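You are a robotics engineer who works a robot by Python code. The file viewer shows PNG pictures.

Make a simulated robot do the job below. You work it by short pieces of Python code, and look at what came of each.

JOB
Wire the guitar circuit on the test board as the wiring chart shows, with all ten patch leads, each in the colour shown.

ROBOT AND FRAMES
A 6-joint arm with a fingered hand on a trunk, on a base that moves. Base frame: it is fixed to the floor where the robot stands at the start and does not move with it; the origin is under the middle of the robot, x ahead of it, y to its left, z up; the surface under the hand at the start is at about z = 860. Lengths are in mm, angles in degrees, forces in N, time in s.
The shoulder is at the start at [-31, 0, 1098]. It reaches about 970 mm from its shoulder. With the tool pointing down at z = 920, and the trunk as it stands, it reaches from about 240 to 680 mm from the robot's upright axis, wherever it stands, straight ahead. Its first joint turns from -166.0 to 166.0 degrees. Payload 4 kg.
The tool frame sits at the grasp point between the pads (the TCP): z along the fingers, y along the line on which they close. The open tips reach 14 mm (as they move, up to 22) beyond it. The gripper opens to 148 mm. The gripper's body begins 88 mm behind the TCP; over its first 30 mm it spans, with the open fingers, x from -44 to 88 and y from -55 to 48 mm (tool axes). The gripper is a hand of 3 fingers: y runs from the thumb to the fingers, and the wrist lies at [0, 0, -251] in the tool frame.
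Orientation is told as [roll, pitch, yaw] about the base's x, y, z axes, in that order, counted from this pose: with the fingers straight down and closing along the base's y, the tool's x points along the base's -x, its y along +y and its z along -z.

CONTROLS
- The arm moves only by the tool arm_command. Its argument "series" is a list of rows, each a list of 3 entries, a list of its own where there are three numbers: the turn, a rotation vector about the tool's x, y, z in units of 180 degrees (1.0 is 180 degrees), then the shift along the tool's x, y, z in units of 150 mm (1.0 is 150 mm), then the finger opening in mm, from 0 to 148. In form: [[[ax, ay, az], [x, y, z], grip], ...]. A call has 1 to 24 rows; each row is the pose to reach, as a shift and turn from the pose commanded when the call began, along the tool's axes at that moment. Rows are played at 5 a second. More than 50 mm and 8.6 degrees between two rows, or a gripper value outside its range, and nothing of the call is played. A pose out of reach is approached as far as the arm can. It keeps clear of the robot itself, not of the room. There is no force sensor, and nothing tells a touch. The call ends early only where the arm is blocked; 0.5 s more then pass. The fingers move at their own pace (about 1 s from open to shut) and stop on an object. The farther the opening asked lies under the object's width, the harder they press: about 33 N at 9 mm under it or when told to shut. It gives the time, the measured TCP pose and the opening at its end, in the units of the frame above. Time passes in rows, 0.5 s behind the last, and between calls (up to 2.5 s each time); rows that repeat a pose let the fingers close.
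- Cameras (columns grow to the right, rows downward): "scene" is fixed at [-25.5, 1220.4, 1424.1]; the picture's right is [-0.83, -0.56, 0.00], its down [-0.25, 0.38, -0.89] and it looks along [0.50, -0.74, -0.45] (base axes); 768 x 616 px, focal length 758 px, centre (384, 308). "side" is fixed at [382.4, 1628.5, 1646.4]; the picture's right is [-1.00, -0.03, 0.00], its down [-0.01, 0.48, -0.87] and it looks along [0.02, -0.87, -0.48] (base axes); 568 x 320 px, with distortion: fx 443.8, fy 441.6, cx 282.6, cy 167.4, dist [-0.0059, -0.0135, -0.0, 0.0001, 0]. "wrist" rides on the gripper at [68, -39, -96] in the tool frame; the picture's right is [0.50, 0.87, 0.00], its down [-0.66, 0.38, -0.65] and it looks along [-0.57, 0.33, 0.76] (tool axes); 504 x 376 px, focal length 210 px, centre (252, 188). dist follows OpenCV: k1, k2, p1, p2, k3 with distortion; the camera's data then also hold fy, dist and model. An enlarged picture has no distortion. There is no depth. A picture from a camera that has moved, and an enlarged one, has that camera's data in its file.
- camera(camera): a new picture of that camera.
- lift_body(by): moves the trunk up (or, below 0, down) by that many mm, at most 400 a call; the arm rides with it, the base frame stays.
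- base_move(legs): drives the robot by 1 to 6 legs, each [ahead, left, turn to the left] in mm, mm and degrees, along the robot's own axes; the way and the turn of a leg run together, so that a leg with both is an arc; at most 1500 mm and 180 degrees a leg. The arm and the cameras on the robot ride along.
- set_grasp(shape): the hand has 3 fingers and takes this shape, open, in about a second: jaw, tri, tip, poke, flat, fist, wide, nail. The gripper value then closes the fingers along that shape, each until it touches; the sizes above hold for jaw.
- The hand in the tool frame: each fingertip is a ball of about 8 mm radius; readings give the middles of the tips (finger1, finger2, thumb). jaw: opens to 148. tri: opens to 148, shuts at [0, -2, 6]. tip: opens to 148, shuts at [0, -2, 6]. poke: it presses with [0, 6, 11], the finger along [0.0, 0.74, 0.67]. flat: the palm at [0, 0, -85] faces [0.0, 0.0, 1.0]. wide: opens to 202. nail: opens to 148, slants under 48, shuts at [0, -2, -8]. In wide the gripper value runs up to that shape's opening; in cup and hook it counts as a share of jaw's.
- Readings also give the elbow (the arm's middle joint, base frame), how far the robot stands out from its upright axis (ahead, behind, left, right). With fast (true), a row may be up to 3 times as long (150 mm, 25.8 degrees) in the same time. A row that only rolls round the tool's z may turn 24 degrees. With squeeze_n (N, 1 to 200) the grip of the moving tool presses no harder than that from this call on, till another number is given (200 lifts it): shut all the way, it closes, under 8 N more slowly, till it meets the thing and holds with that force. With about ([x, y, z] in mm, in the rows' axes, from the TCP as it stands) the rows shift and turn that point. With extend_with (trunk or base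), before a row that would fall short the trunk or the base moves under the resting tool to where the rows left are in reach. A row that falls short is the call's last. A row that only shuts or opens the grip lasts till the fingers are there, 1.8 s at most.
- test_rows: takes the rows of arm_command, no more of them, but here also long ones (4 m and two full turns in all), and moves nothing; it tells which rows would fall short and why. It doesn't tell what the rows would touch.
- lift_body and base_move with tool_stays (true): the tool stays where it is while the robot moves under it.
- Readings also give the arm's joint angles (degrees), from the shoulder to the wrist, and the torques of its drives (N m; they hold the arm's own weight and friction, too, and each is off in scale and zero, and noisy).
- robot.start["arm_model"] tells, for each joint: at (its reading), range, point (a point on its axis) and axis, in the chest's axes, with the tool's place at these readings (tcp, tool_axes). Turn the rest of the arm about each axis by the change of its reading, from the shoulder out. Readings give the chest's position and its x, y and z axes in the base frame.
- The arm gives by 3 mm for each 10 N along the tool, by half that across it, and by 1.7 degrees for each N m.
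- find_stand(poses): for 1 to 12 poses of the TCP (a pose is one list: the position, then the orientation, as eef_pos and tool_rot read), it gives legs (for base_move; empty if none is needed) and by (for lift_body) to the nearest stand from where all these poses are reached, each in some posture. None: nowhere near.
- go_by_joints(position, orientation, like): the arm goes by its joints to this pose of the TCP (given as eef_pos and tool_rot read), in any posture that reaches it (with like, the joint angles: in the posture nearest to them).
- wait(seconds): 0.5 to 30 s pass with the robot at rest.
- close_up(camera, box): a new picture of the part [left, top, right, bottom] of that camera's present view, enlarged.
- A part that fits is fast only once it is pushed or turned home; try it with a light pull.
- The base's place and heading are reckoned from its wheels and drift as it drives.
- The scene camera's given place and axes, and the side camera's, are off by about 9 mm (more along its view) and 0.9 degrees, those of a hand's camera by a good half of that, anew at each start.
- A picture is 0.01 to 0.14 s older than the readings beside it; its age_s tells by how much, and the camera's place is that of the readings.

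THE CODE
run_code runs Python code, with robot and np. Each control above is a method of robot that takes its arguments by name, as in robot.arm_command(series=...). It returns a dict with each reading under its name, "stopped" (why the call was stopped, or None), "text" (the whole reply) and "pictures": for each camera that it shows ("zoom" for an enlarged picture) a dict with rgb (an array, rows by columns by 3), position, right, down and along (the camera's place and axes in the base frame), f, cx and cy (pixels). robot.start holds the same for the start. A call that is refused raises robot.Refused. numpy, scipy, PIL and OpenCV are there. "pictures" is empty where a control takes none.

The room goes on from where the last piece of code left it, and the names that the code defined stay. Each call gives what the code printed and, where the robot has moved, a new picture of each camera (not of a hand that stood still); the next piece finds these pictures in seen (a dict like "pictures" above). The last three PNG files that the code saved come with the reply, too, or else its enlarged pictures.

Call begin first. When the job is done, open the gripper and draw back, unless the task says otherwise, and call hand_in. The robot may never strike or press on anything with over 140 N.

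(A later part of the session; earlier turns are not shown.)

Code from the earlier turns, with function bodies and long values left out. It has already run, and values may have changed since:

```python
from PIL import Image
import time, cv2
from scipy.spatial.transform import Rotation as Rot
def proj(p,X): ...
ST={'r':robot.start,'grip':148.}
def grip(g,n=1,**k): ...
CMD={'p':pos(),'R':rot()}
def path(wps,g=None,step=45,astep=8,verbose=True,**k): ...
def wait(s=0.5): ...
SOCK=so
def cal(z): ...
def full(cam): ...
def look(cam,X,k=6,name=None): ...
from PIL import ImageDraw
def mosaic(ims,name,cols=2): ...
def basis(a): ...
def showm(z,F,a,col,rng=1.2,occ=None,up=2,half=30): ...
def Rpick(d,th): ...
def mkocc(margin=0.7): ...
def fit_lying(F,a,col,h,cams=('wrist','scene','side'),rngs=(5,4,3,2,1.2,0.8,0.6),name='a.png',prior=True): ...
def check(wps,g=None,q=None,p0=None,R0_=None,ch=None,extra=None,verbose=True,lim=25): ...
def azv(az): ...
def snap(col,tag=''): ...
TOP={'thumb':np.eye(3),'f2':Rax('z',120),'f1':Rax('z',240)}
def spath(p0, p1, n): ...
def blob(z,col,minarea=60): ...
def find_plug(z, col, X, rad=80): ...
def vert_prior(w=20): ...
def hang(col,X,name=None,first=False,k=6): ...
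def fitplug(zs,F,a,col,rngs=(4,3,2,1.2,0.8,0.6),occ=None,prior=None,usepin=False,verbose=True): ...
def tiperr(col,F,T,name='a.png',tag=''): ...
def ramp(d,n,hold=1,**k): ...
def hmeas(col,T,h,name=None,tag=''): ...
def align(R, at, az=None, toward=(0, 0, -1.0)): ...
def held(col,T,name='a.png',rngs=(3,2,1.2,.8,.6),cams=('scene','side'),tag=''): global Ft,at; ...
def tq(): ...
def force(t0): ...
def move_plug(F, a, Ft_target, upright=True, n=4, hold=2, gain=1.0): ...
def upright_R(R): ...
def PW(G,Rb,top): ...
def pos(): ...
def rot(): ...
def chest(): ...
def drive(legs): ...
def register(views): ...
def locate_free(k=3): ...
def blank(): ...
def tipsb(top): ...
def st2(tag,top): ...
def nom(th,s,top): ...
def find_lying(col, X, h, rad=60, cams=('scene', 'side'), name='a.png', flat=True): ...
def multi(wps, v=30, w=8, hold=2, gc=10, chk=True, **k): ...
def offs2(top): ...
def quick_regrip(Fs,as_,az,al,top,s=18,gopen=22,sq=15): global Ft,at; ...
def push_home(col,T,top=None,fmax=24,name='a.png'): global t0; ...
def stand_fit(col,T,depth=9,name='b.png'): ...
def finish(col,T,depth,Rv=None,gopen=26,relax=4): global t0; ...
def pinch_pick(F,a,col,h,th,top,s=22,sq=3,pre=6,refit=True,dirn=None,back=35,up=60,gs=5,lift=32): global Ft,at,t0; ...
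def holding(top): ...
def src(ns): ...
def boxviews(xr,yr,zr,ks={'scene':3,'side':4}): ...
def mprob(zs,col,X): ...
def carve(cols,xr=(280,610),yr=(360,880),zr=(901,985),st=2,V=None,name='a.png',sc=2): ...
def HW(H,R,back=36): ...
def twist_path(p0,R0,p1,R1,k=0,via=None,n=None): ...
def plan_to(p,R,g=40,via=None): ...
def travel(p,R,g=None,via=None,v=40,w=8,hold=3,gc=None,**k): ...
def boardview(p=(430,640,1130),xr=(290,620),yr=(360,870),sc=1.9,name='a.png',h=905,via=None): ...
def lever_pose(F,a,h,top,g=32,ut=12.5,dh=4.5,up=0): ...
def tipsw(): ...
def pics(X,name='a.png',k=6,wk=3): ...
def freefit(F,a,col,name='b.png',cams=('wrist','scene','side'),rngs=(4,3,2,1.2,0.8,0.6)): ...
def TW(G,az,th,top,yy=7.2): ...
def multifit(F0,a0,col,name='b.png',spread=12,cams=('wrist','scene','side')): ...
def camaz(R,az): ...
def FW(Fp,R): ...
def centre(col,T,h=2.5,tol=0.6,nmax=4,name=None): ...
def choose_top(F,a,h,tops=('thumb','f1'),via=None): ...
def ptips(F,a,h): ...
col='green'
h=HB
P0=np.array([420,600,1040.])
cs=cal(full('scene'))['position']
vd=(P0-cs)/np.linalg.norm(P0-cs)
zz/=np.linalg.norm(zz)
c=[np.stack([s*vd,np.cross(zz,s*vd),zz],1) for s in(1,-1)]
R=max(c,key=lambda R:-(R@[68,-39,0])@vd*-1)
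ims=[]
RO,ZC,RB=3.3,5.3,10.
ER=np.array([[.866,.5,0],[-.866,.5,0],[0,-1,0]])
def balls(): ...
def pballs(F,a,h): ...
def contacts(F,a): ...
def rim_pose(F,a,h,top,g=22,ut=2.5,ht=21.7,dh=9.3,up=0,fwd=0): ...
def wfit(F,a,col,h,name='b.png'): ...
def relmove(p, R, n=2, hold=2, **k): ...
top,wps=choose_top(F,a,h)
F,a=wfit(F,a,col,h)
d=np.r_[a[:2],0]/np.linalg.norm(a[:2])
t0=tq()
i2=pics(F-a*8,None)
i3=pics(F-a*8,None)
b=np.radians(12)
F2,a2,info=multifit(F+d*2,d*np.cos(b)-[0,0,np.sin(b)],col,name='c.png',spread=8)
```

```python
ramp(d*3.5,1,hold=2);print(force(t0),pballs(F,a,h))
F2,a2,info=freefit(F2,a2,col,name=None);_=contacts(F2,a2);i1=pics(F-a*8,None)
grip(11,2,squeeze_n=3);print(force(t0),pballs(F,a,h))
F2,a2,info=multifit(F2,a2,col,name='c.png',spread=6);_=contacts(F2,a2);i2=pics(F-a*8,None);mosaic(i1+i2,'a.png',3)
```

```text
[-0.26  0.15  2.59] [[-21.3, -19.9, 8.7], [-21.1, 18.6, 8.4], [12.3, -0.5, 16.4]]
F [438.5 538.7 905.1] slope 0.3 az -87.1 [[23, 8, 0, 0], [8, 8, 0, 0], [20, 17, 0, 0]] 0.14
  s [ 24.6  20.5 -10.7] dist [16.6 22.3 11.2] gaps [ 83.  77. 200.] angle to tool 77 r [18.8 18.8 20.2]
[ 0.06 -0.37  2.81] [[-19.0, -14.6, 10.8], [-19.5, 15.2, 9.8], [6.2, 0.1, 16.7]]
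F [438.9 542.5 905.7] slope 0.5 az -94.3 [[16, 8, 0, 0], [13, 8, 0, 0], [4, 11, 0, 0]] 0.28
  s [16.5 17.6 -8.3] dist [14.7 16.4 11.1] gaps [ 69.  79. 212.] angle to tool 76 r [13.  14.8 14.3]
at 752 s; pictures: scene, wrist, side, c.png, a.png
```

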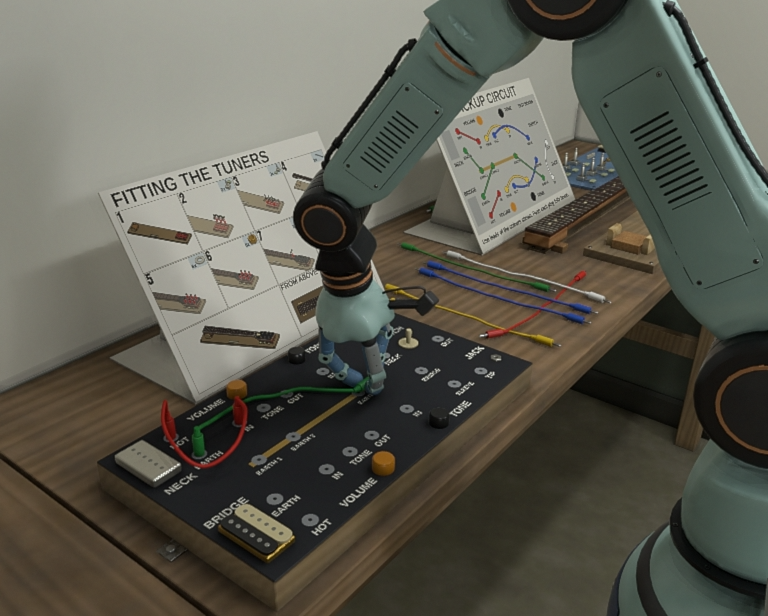

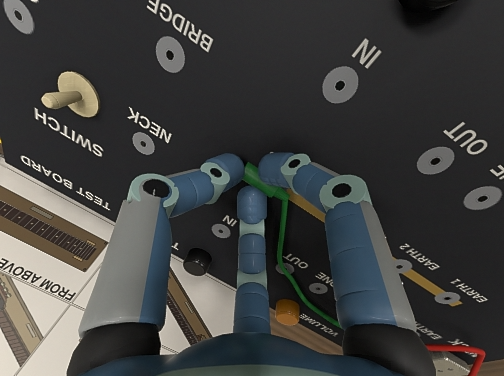

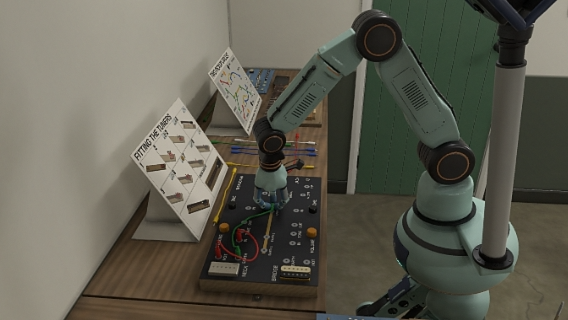

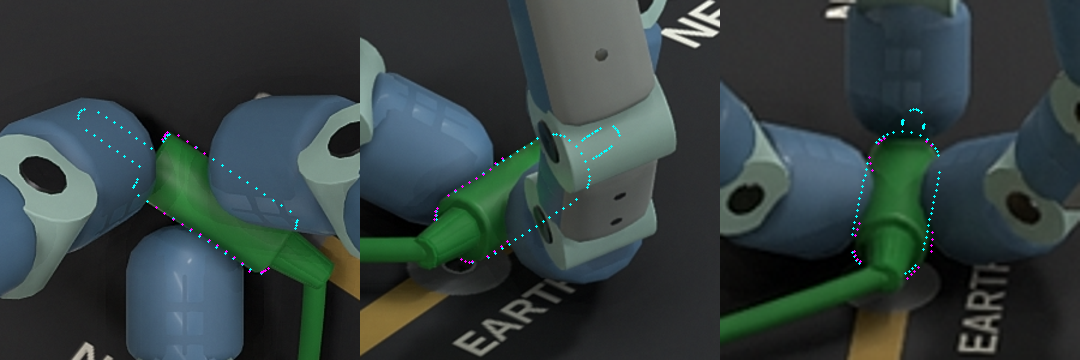

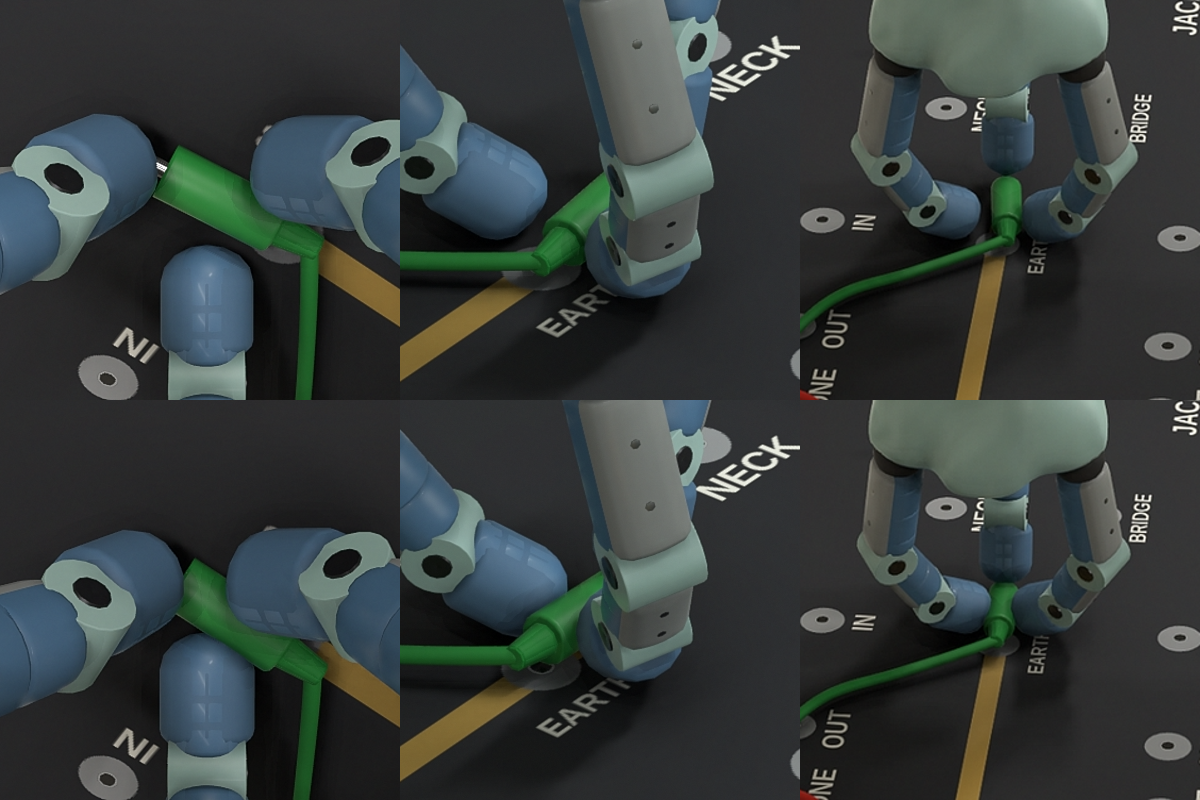

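```python
def tip_up(F,a,col,h,top,g=18,ut=1.5,fwd=5.2,sq=3,gs=11,name='a.png'):
    global t0
    kw=dict(g=g,ut=ut,ht=20.3,dh=7.8)
    relmove(*rim_pose(F,a,h,top,up=11,**kw),n=3,g=g,squeeze_n=200)
    F,a=wfit(F,a,col,h,None);t0=tq()
    relmove(*rim_pose(F,a,h,top,up=-3,**kw),hold=1);f=force(t0);print(f,pballs(F,a,h))
    if f[2]<4: ramp([0,0,-min(3,(5.3-f[2])/1.7)],1,hold=1);print(force(t0),pballs(F,a,h))
    d=np.r_[a[:2],0]/np.linalg.norm(a[:2]);ramp(d*fwd+[0,0,-0.3],2,hold=1);print(force(t0),pballs(F,a,h))
    b=np.radians(15);F2,a2,info=freefit(F+d*2,d*np.cos(b)-[0,0,np.sin(b)],col,name=None);contacts(F2,a2);i1=pics(F-a*8,None)
    if a2[2]>-0.17: mosaic(i1,name,3);return F,a,None,None
    grip(gs,1,squeeze_n=sq);print(force(t0),pballs(F,a,h))
    F2,a2,info=freefit(F2,a2,col,name='c.png');contacts(F2,a2);i2=pics(F-a*8,None);mosaic(i1+i2,name,3)
    return F,a,F2,a2
grip(24,1,squeeze_n=200);ramp([0,0,30],2,hold=2,g=36)
F,a=wfit(F2,azv(-94),col,h,None)
F,a,F2,a2=tip_up(F,a,col,h,top)
if F2 is not None:
    G=balls()[np.argsort(balls()[:,2])[:2]].mean(0);az=np.degrees(np.arctan2(a[1],a[0]))
    def BW(G,az,th,top,yy=9):
        Rb=Rpick(azv(az),th);return (G-Rb@[0,yy,ZC],Rb@TOP[top])
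    p,R=BW(G+[0,0,1],az,38,top);p0,R0c=CMD['p'].copy(),CMD['R'].copy()
    multi([(p,R)],w=8,hold=1,chk=False,verbose=False);print(force(t0),pballs(F,a,h))
    F3,a3,info=multifit(F2,a2,col,name='b.png',spread=10);contacts(F3,a3)
```

```text
fit F [439.53 543.95 905.9 ] a [-0.03 -1.    0.  ] [[23, 12, 0, 0]] 0.05
fit F [438.9  541.71 905.9 ] a [-0.05 -1.   -0.  ] [[18, 4, 0, 0]] 0.13
[0.54 0.06 9.05] [[-29.0, -18.3, 11.1], [-29.6, 17.7, 11.1], [0.2, 0.2, 20.1]]
[ 0.02  1.01 11.46] [[-24.3, -17.6, 10.3], [-25.0, 18.3, 10.4], [4.6, 0.9, 17.8]]
F [438.  540.7 908.1] slope 9.9 az -94.4 [[18, 7, 0, 0], [6, 8, 0, 0], [26, 6, 0, 0]] 0.26
  s [24.9 26.6 -1.8] dist [17.7 18.4 10.2] gaps [ 87. 107. 166.] angle to tool 65 r [17.5 17.  16.9]
[ 0.04 -0.65  9.81] [[-23.5, -16.1, 11.8], [-24.8, 16.0, 11.3], [4.0, -0.5, 18.7]]
F [439.  541.8 904.9] slope 19.4 az -89.6 [[17, 7, 0, 0], [4, 7, 0, 0], [14, 7, 0, 0]] 0.13
  s [25.1 24.5  0.7] dist [15.1 17.2 14.3] gaps [100.  93. 167.] angle to tool 55 r [14.7 15.8 16.4]
[ 1.43  0.76 -1.86] [[-28.2, -14.7, 12.9], [-27.0, 16.3, 13.7], [-8.7, 0.8, 28.0]]
F [442.2 543.4 907.2] slope 9.2 az -91.4 [[11, 6, 0, 0], [0, 1, 0, 0], [0, 0, 0, 0]] 0.06
  s [27.3 25.6 10.1] dist [17.4 13.8 19.4] gaps [ 87.  79. 194.] angle to tool 43 r [14.7 13.7 12.4]
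at 759 s; pictures: scene, wrist, side, c.png, a.png, b.png
```

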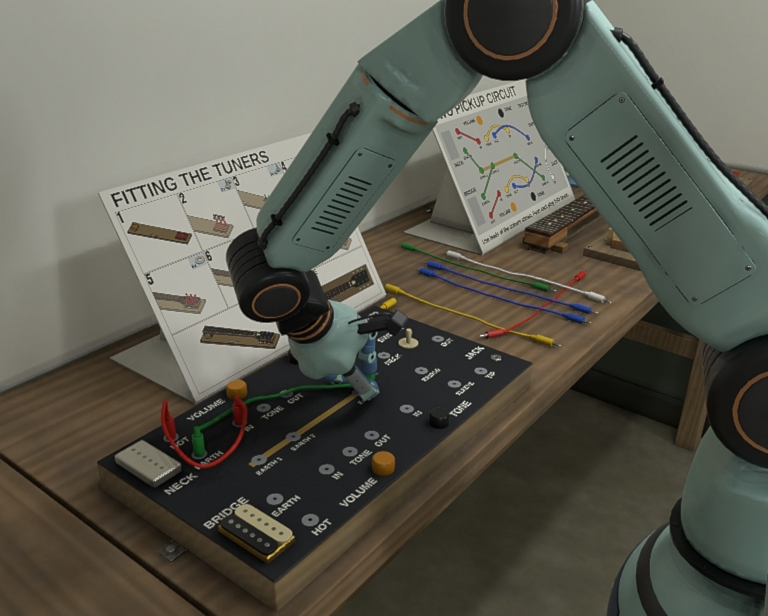

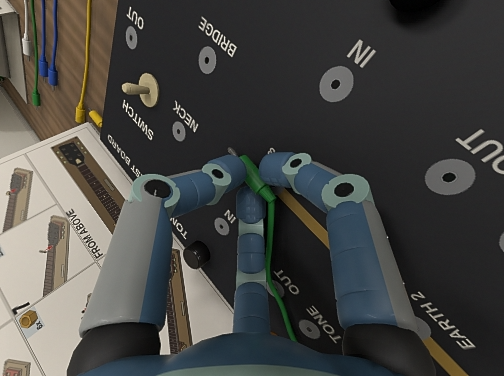

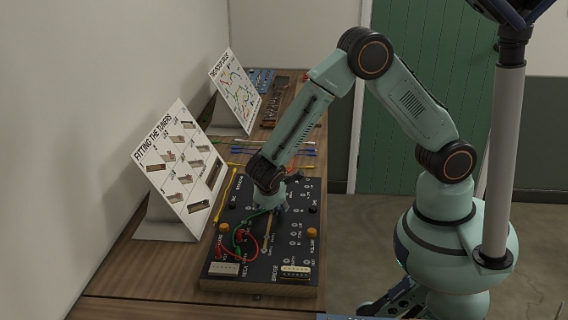

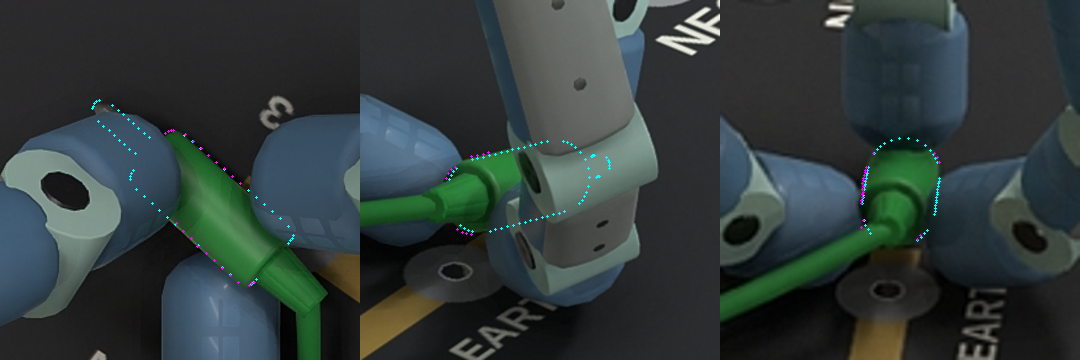

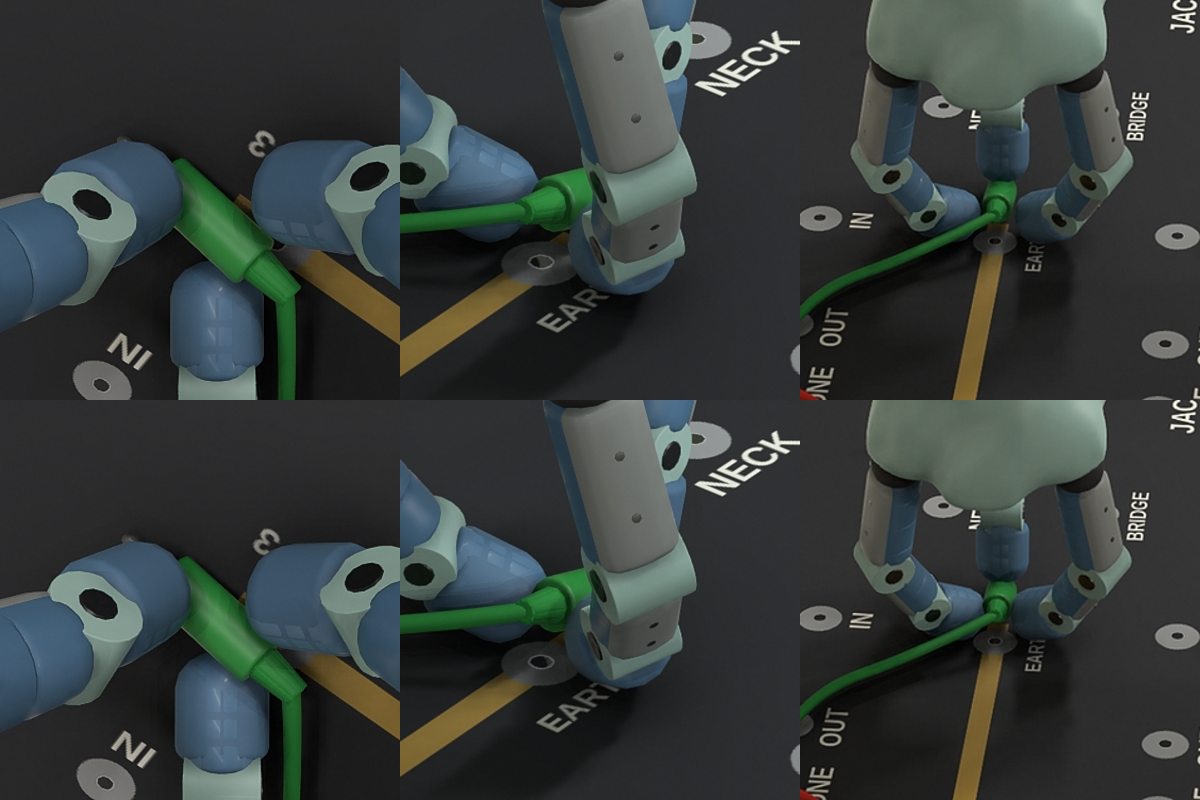

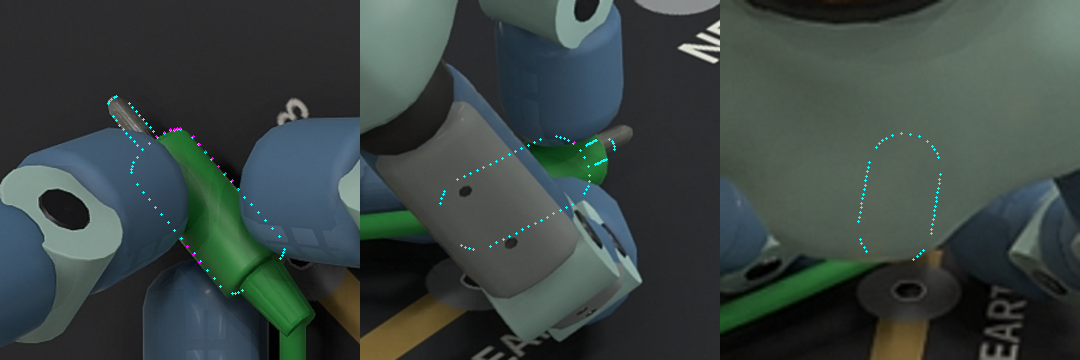

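```python
def handfit(F0,a0,col,name='b.png',spread=10,depths=(-6,-3,0,3,6),cams=('wrist','scene','side'),quiet=False):
    zs=[]
    for c in cams:
        fz=cal(full(c));dep=(F0-fz['position'])@fz['along'];H=fz['rgb'].shape[0]
        zs.append(look(c,F0-a0*10,float(np.clip(H*dep/fz['f']/75,1.5,6))))
    occ=mkocc(-1.0);c0=F0-13*a0;w=c0-zs[0]['position'];w/=np.linalg.norm(w);u=w-a0*(w@a0);u/=np.linalg.norm(u);best=None
    for dd in depths:
      for du in(0,1,-1):
        aa=a0+np.tan(np.radians(spread))*du*u;aa/=np.linalg.norm(aa)
        Fq,aq,info=fitplug(zs,c0+w*dd+13*aa,aa,col,rngs=(3,1.5,.8),occ=occ,verbose=False);sc=np.sum(info['n'])-30*info['rms']
        if best is None or sc>best[0]: best=(sc,Fq,aq)
    F,a,info=fitplug(zs,best[1],best[2],col,rngs=(1.2,.8,.6),occ=occ,verbose=False)
    if name: mosaic([showm(z,F,a,col,1.5,occ)[0] for z in zs],name,cols=3)
    if not quiet: print('F',F.round(1),'slope %.1f az %.1f'%(-np.degrees(np.arcsin(a[2])),np.degrees(np.arctan2(a[1],a[0]))),info['n'],round(info['rms'],2))
    return F,a,info
F3,a3,info=handfit(F3,a3,col,depths=(-9,-6,-3,0,3));_=contacts(F3,a3)
```

```text
F [442.2 543.4 907.3] slope 8.8 az -91.5 [[11, 6, 0, 0], [0, 1, 0, 0], [0, 0, 0, 0]] 0.07
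  s [27.2 25.6 10. ] dist [17.5 13.8 19.4] gaps [ 87.  79. 195.] angle to tool 43 r [14.7 13.7 12.4]
at 759 s; pictures: b.png
```

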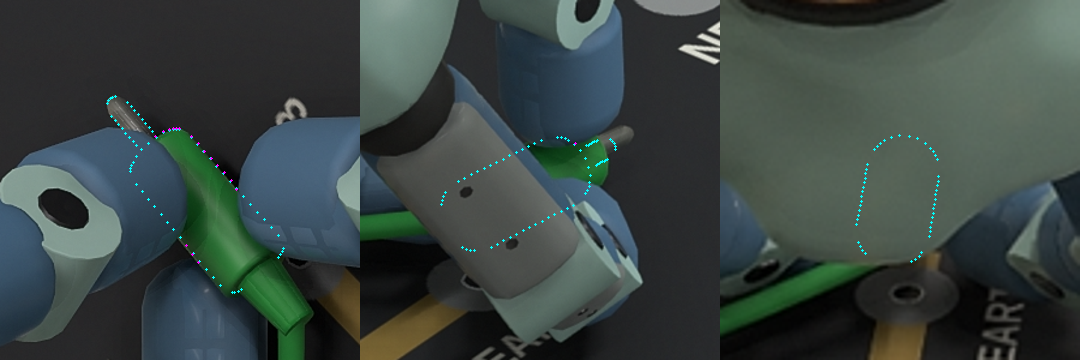

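```python
def sym_prior(top):
    B=balls();i={'f1':0,'f2':1,'thumb':2}[top];o=np.delete(B,i,0)
    def pr(F,a):
        dd=np.linalg.norm(np.cross(o-F,a),axis=1);return np.array([(dd[0]-dd[1])*0.3])
    return pr
def wristfit(F0,a0,col,prior=None,spread=12,name=None):
    fz=cal(full('wrist'));z=look('wrist',F0-a0*10,2.6);occ=mkocc(-1.5);u,v=basis(a0);c0=F0-13*a0;best=None
    for du,dv in[(0,0),(1,0),(-1,0),(0,1),(0,-1),(2,0),(-2,0),(0,2),(0,-2)]:
        aa=a0+np.tan(np.radians(spread))*(du*u+dv*v);aa/=np.linalg.norm(aa)
        Fq,aq,info=fitplug([z],c0+13*aa,aa,col,rngs=(4,2.5,1.5,.8),occ=occ,prior=prior,verbose=False);sc=np.sum(info['n'])-30*info['rms']
        if best is None or sc>best[0]: best=(sc,Fq,aq)
    F,a,info=fitplug([z],best[1],best[2],col,rngs=(1.2,.8,.6),occ=occ,prior=prior,verbose=False)
    print('F',F.round(1),'slope %.1f az %.1f'%(-np.degrees(np.arcsin(a[2])),np.degrees(np.arctan2(a[1],a[0]))),info['n'],round(info['rms'],2));contacts(F,a)
    return F,a,showm(z,F,a,col,1.5,occ)[0]
ims=[]
F3,a3,im=wristfit(F3,a3,col,sym_prior(top));ims.append(im)
grip(7,2,squeeze_n=6);F3,a3,im=wristfit(F3,a3,col,sym_prior(top));ims.append(im)
mosaic(ims,'b.png',3);_=pics(F3-a3*10)
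```

```text
F [441.1 544.4 909.2] slope 11.3 az -89.6 [[15, 7, 0, 0]] 0.1
  s [26.4 23.9  9.5] dist [15.5 15.5 17.2] gaps [ 94.  93. 174.] angle to tool 41 r [14.7 13.7 12.4]
F [442.  543.7 907.9] slope 15.1 az -88.1 [[12, 6, 0, 0]] 0.1
  s [25.6 24.9 13.4] dist [15.2 15.2 17.7] gaps [ 94.  90. 176.] angle to tool 37 r [13.  13.9 11.2]
at 760 s; pictures: scene, wrist, side, b.png, a.png
```

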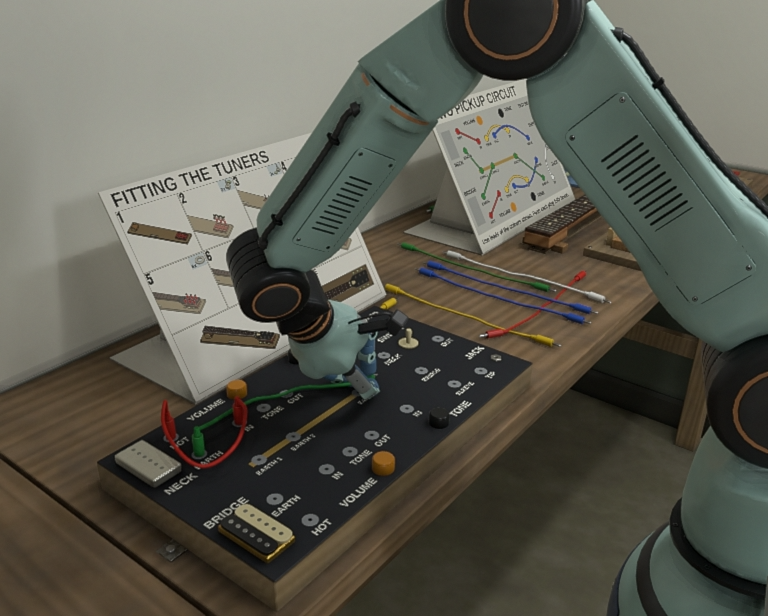

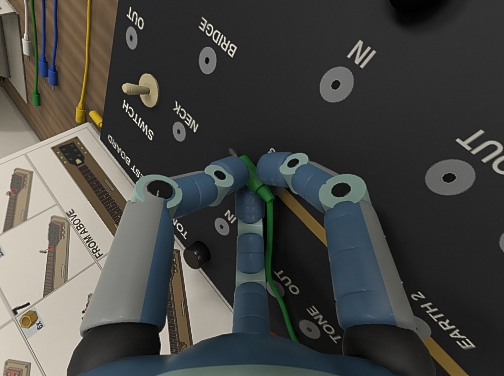

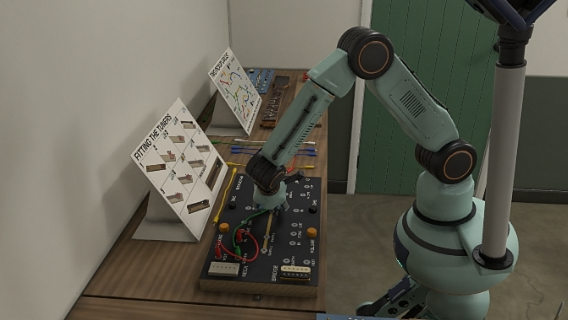

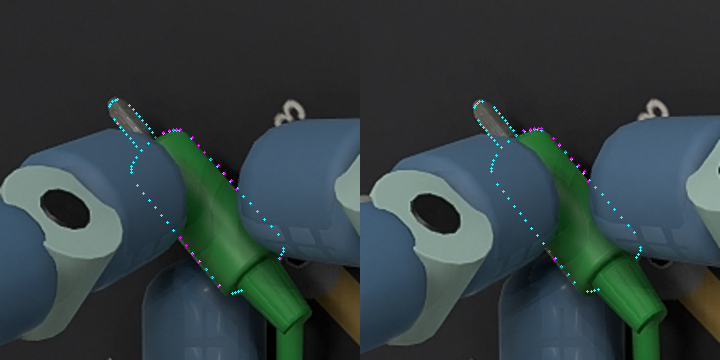

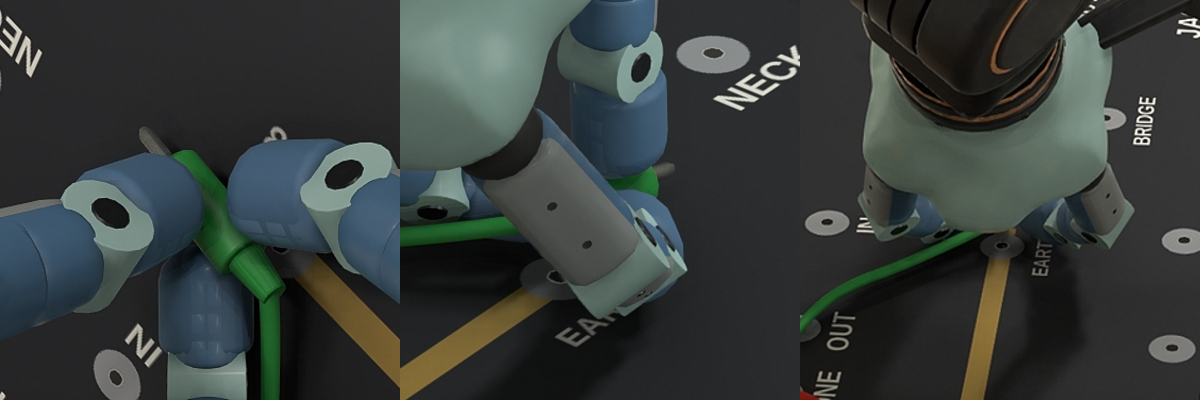

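```python
ims=[];Ft=rot().T@(F3-pos());at=rot().T@a3
def wf(prior=True):
    global Ft,at
    F_,a_,im=wristfit(pos()+rot()@Ft,rot()@at,col,sym_prior(top) if prior else None,spread=8);Ft=rot().T@(F_-pos());at=rot().T@a_;ims.append(im)
ramp([0,0,12],2,hold=2,squeeze_n=14);wf()
grip(4,3,squeeze_n=18);wf()
wait(1.0);wf()
mosaic(ims,'b.png',3);_=pics(pos()+rot()@(Ft-10*at))
```

```text
F [464.9 524.7 875.3] slope 48.8 az -57.0 [[14, 13, 0, 0]] 0.14
  s [76.6 65.5 73.8] dist [12.6 12.5 16.4] gaps [102. 103. 156.] angle to tool 23 r [11.8 11.8  9. ]
F [467.6 523.2 870. ] slope 49.6 az -56.1 [[14, 13, 0, 0]] 0.12
  s [82.4 72.5 80.8] dist [12.8 12.8 14.7] gaps [ 94. 103. 163.] angle to tool 23 r [11.8 11.7  6.8]
F [468.1 522.9 868.4] slope 49.7 az -56.0 [[14, 13, 0, 0]] 0.12
  s [84.  74.1 81.4] dist [12.7 12.7 15.6] gaps [ 95.  99. 165.] angle to tool 23 r [11.8 11.7  7.4]
at 763 s; pictures: scene, wrist, side, b.png, a.png
```

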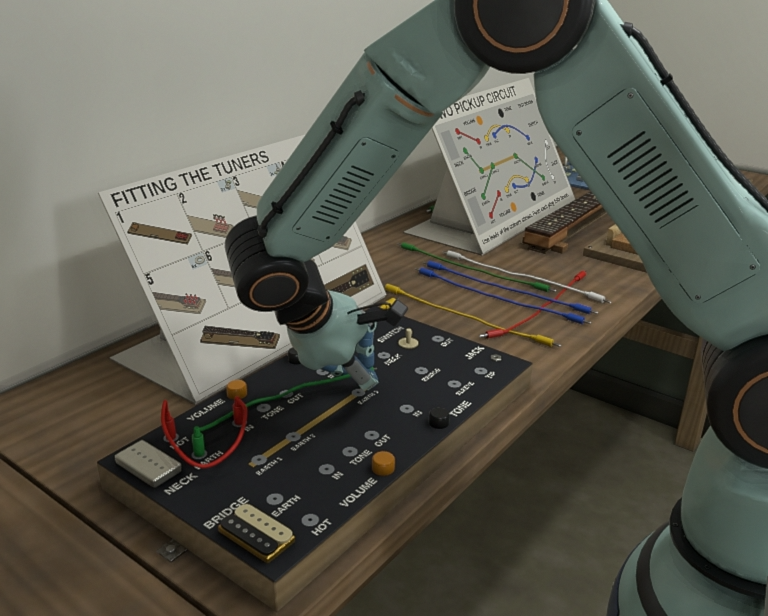

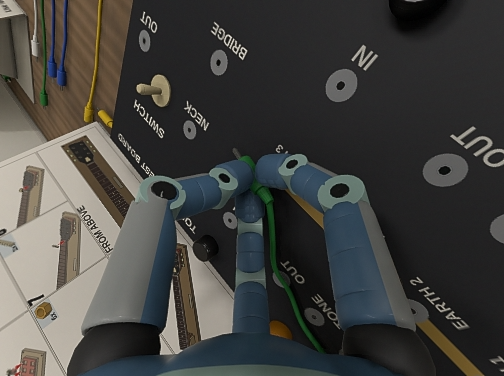

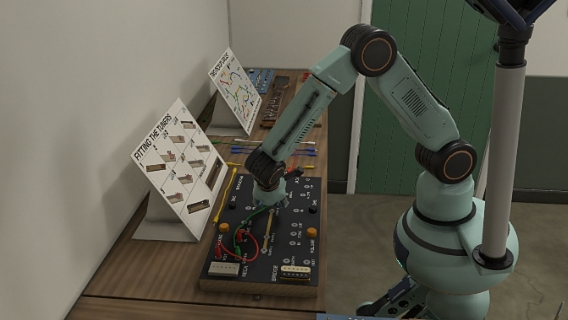

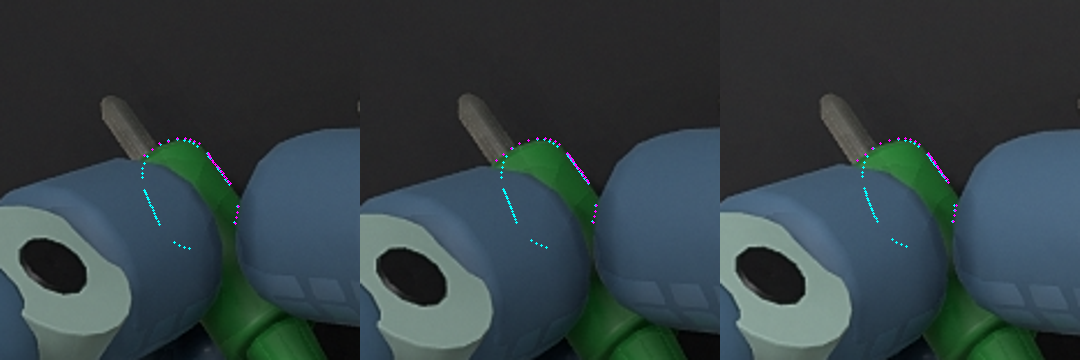

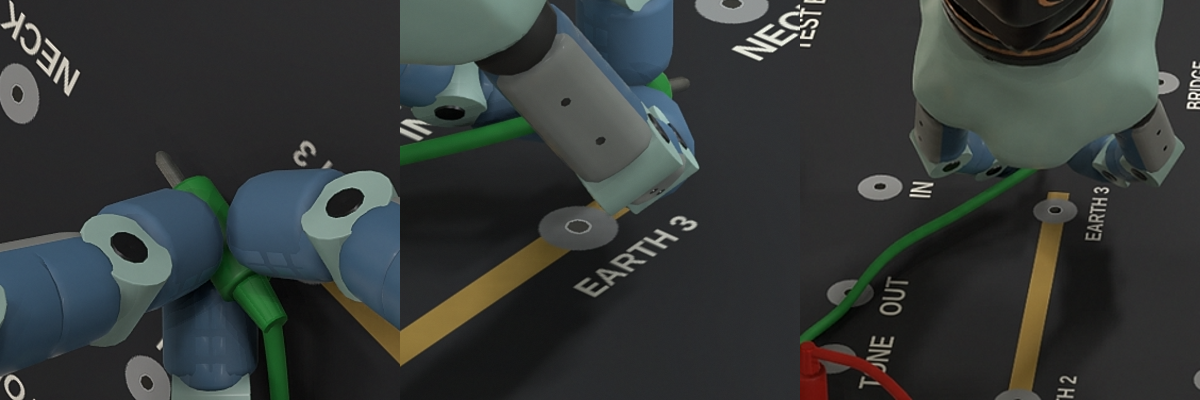

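```python
def nomT(gam,top,s=24,off=1.0):
    t=np.radians(gam);at_=np.array([0,-np.sin(t),np.cos(t)]);F_=np.array([0,7.5,ZC])+at_*s-off*np.array([0,np.cos(t),np.sin(t)])
    return TOP[top].T@F_,TOP[top].T@at_
Ft,at=nomT(37,top);T=SOCK['E1']
Ri=align(rot(),at,95)
wps=[HW([450,600,990],rot()),HW([470,670,1090],upright_R(rot())),HW([485,760,1140],Ri)]
ok,c,q=check(wps,g=10)
if ok:
    multi(wps,v=30,w=8,hold=2,squeeze_n=10,verbose=False)
    F4,a4,info=handfit(pos()+rot()@Ft,rot()@at,col,depths=(-3,0,3));contacts(F4,a4)
    look('scene',np.array([490,760,1030.]),2.2,'a.png')
```

```text
0 q [-17.  21. 104. -41.  68. -45.]  {}
1 q [ -7.  10.  95.  -1.  66. -79.]  {}
2 q [  -0.   14.   90.   39.   74. -107.]  {}
F [ 485.   761.5 1104.4] slope 87.1 az 85.4 [[5, 8, 0, 0], [13, 10, 0, 0], [10, 13, 0, 0]] 0.06
  s [23.4 22.1 15.6] dist [13.9 13.5 13.9] gaps [ 95.  92. 173.] angle to tool 34 r [11.8 10.8  7.4]
at 766 s; pictures: scene, wrist, side, b.png, a.png
```

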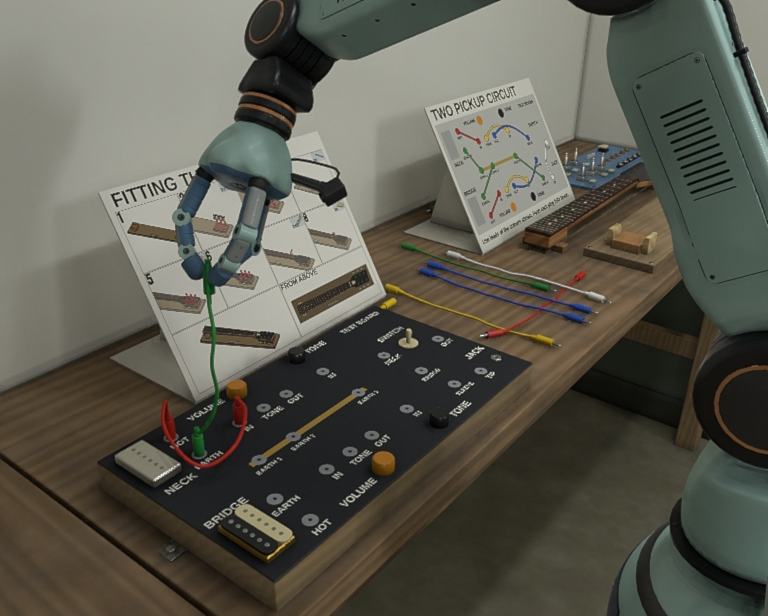

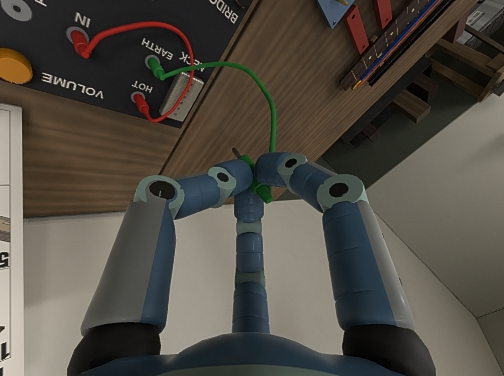

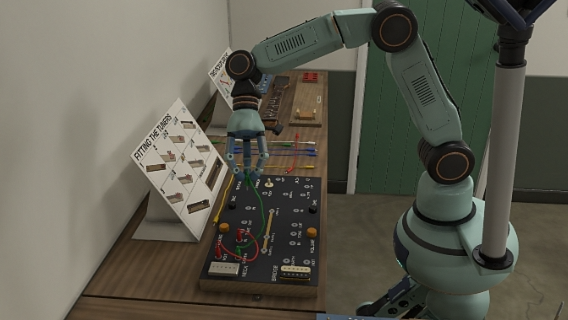

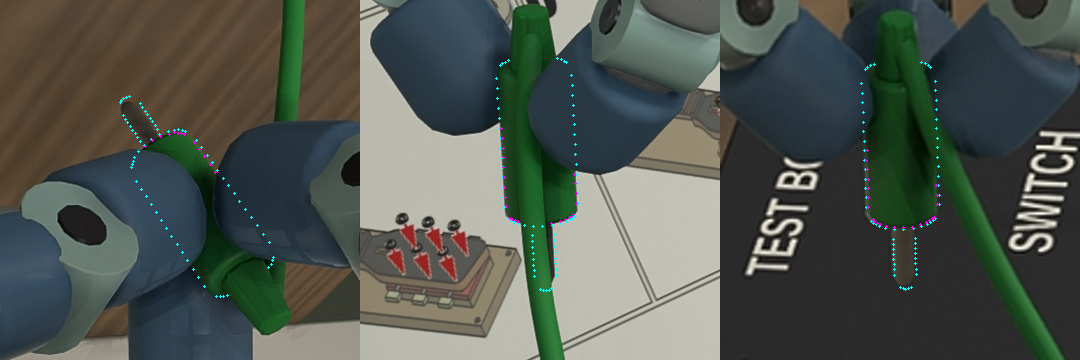

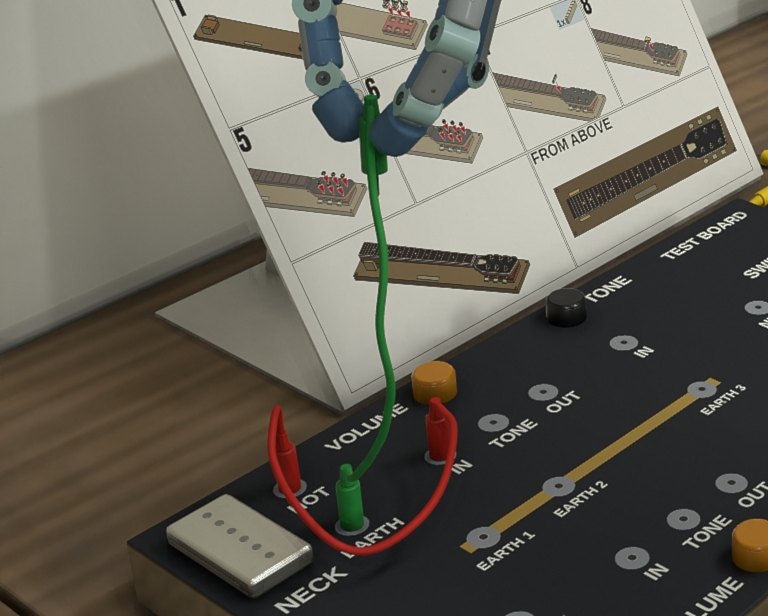

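```python
Ft=rot().T@(F4-pos());at=rot().T@a4
Ri=align(rot(),at,100)
multi([FW(T+[5,-15,130],Ri),FW(T+[0,-5,60],Ri),FW(T+[0,0,13.7+12],Ri)],v=25,hold=2,verbose=False)
F,a,e=centre(col,T,name='b.png');_=contacts(F,a)
z=look('scene',T+[0,30,30],3);z2=look('side',T+[0,30,30],4);mosaic([z,z2],'a.png')
```

```text
t 768.8 tip-hole [ 1.02  2.82 11.91] a [ 0.01 -0.01 -1.  ] [[12, 13, 0, 0], [14, 13, 0, 0]] 0.1 sd [0.24 0.32 0.08]
 t 769.7 tip-hole [-2.87  0.3   2.97] a [-0.05  0.08 -0.99] [[11, 13, 0, 0], [12, 13, 0, 0]] 0.12 sd [0.48 0.5  0.1 ]
 t 770.4 tip-hole [ 0.41 -0.81  1.52] a [-0.    0.03 -1.  ] [[10, 13, 0, 0], [11, 13, 0, 0]] 0.06 sd [0.27 0.37 0.08]
 t 771.1 tip-hole [-0.19  0.13  1.51] a [-0.01  0.03 -1.  ] [[11, 13, 0, 0], [12, 13, 0, 0]] 0.08 sd [0.27 0.34 0.07]
  s [22.5 23.  15.3] dist [14.1 13.6 13.6] gaps [ 94.  94. 172.] angle to tool 32 r [11.8 11.2  7.4]
at 771 s; pictures: scene, wrist, side, b.png, a.png
```

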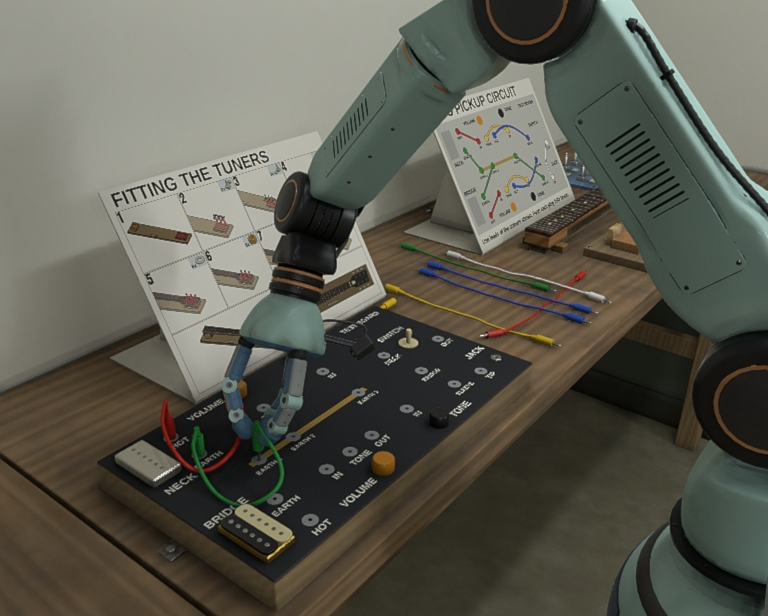

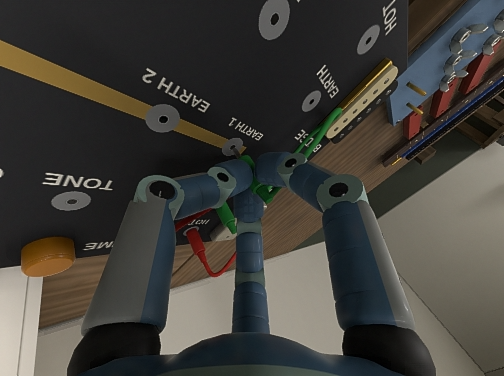

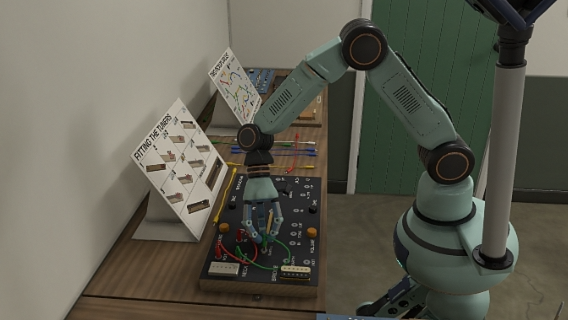

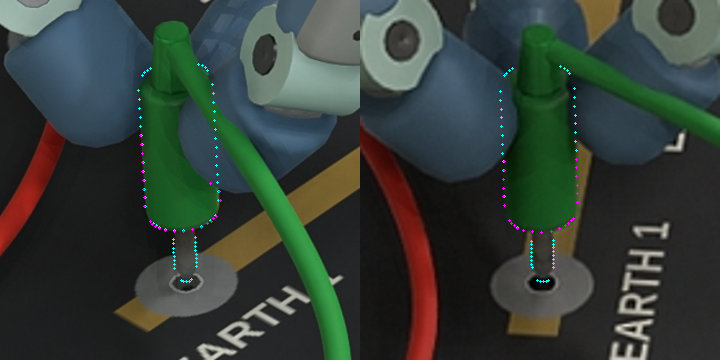

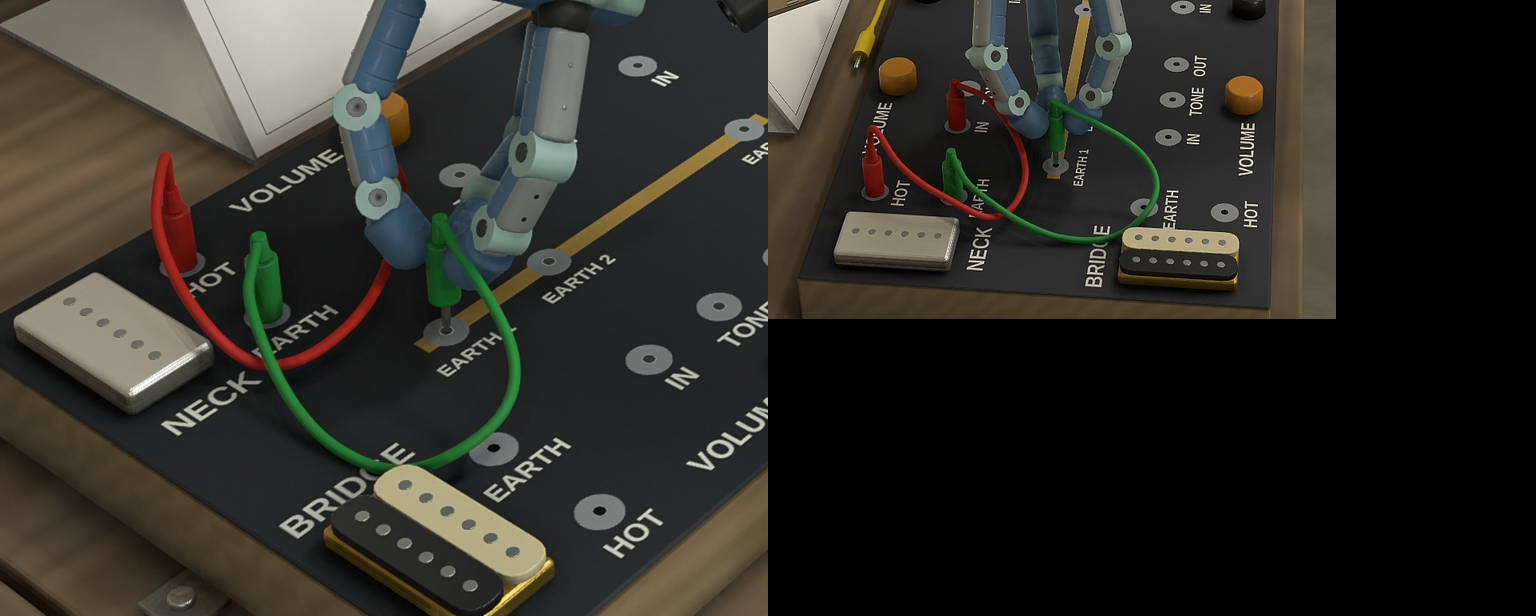

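```python
def push_in(col,T,e,sq=16,name='c.png'):
    global t0
    t0=tq();ramp([0,0,-e[2]-4],2,hold=1,squeeze_n=sq);F,a,e=held(col,T,name=None);f=force(t0);print('   ',f)
    if e[2]>-1.0 and f[2]>3.5: print('not in the mouth');ramp([0,0,6],2,hold=1);return F,a,e,False
    for i in range(4):
        ramp([0,0,-4.5],2,hold=1);F,a,e=held(col,T,name=name);f=force(t0);print('   ',f)
        if e[2]<-7 or f[2]>15 or a[2]>-0.975: break
    return F,a,e,e[2]<-5.5
F,a,e,ok=push_in(col,T,e)
if ok:
    Fs,as_,info=finish(col,T,-e[2])
    z=look('scene',T+[0,10,30],3,'b.png')
```

```text
t 771.8 tip-hole [-0.18  0.54 -2.55] a [-0.03  0.03 -1.  ] [[11, 13, 0, 0], [13, 13, 0, 0]] 0.09 sd [0.29 0.37 0.08]
    [-0.28  0.3  -0.21]
 t 772.5 tip-hole [-0.06  0.67 -4.55] a [-0.04  0.01 -1.  ] [[11, 13, 0, 0], [13, 13, 0, 0]] 0.1 sd [0.28 0.34 0.07]
    [-0.08 -1.59  5.4 ]
 t 773.3 tip-hole [-0.24  0.37 -7.81] a [-0.04  0.01 -1.  ] [[10, 15, 0, 0], [12, 13, 0, 0]] 0.14 sd [0.33 0.3  0.09]
    [-0.4  -1.62  7.6 ]
  standing: front height 5.59 a [ 0.01 -0.04 -1.  ] [[14, 19, 0, 0], [28, 20, 0, 0]] 0.2
servo err [ 0.23 -0.36 -0.3 ] 0.14
   force [ 0.89 -0.95 21.94] down 3.1000000000000227 of 5.58890931747635
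   pull [ 1.11 -0.82  0.62]
  standing: front height 3.79 a [-0.01 -0.01 -1.  ] [[28, 16, 0, 0], [28, 17, 0, 0]] 0.11
at 784 s; pictures: scene, wrist, side, c.png, a.png, b.png
```

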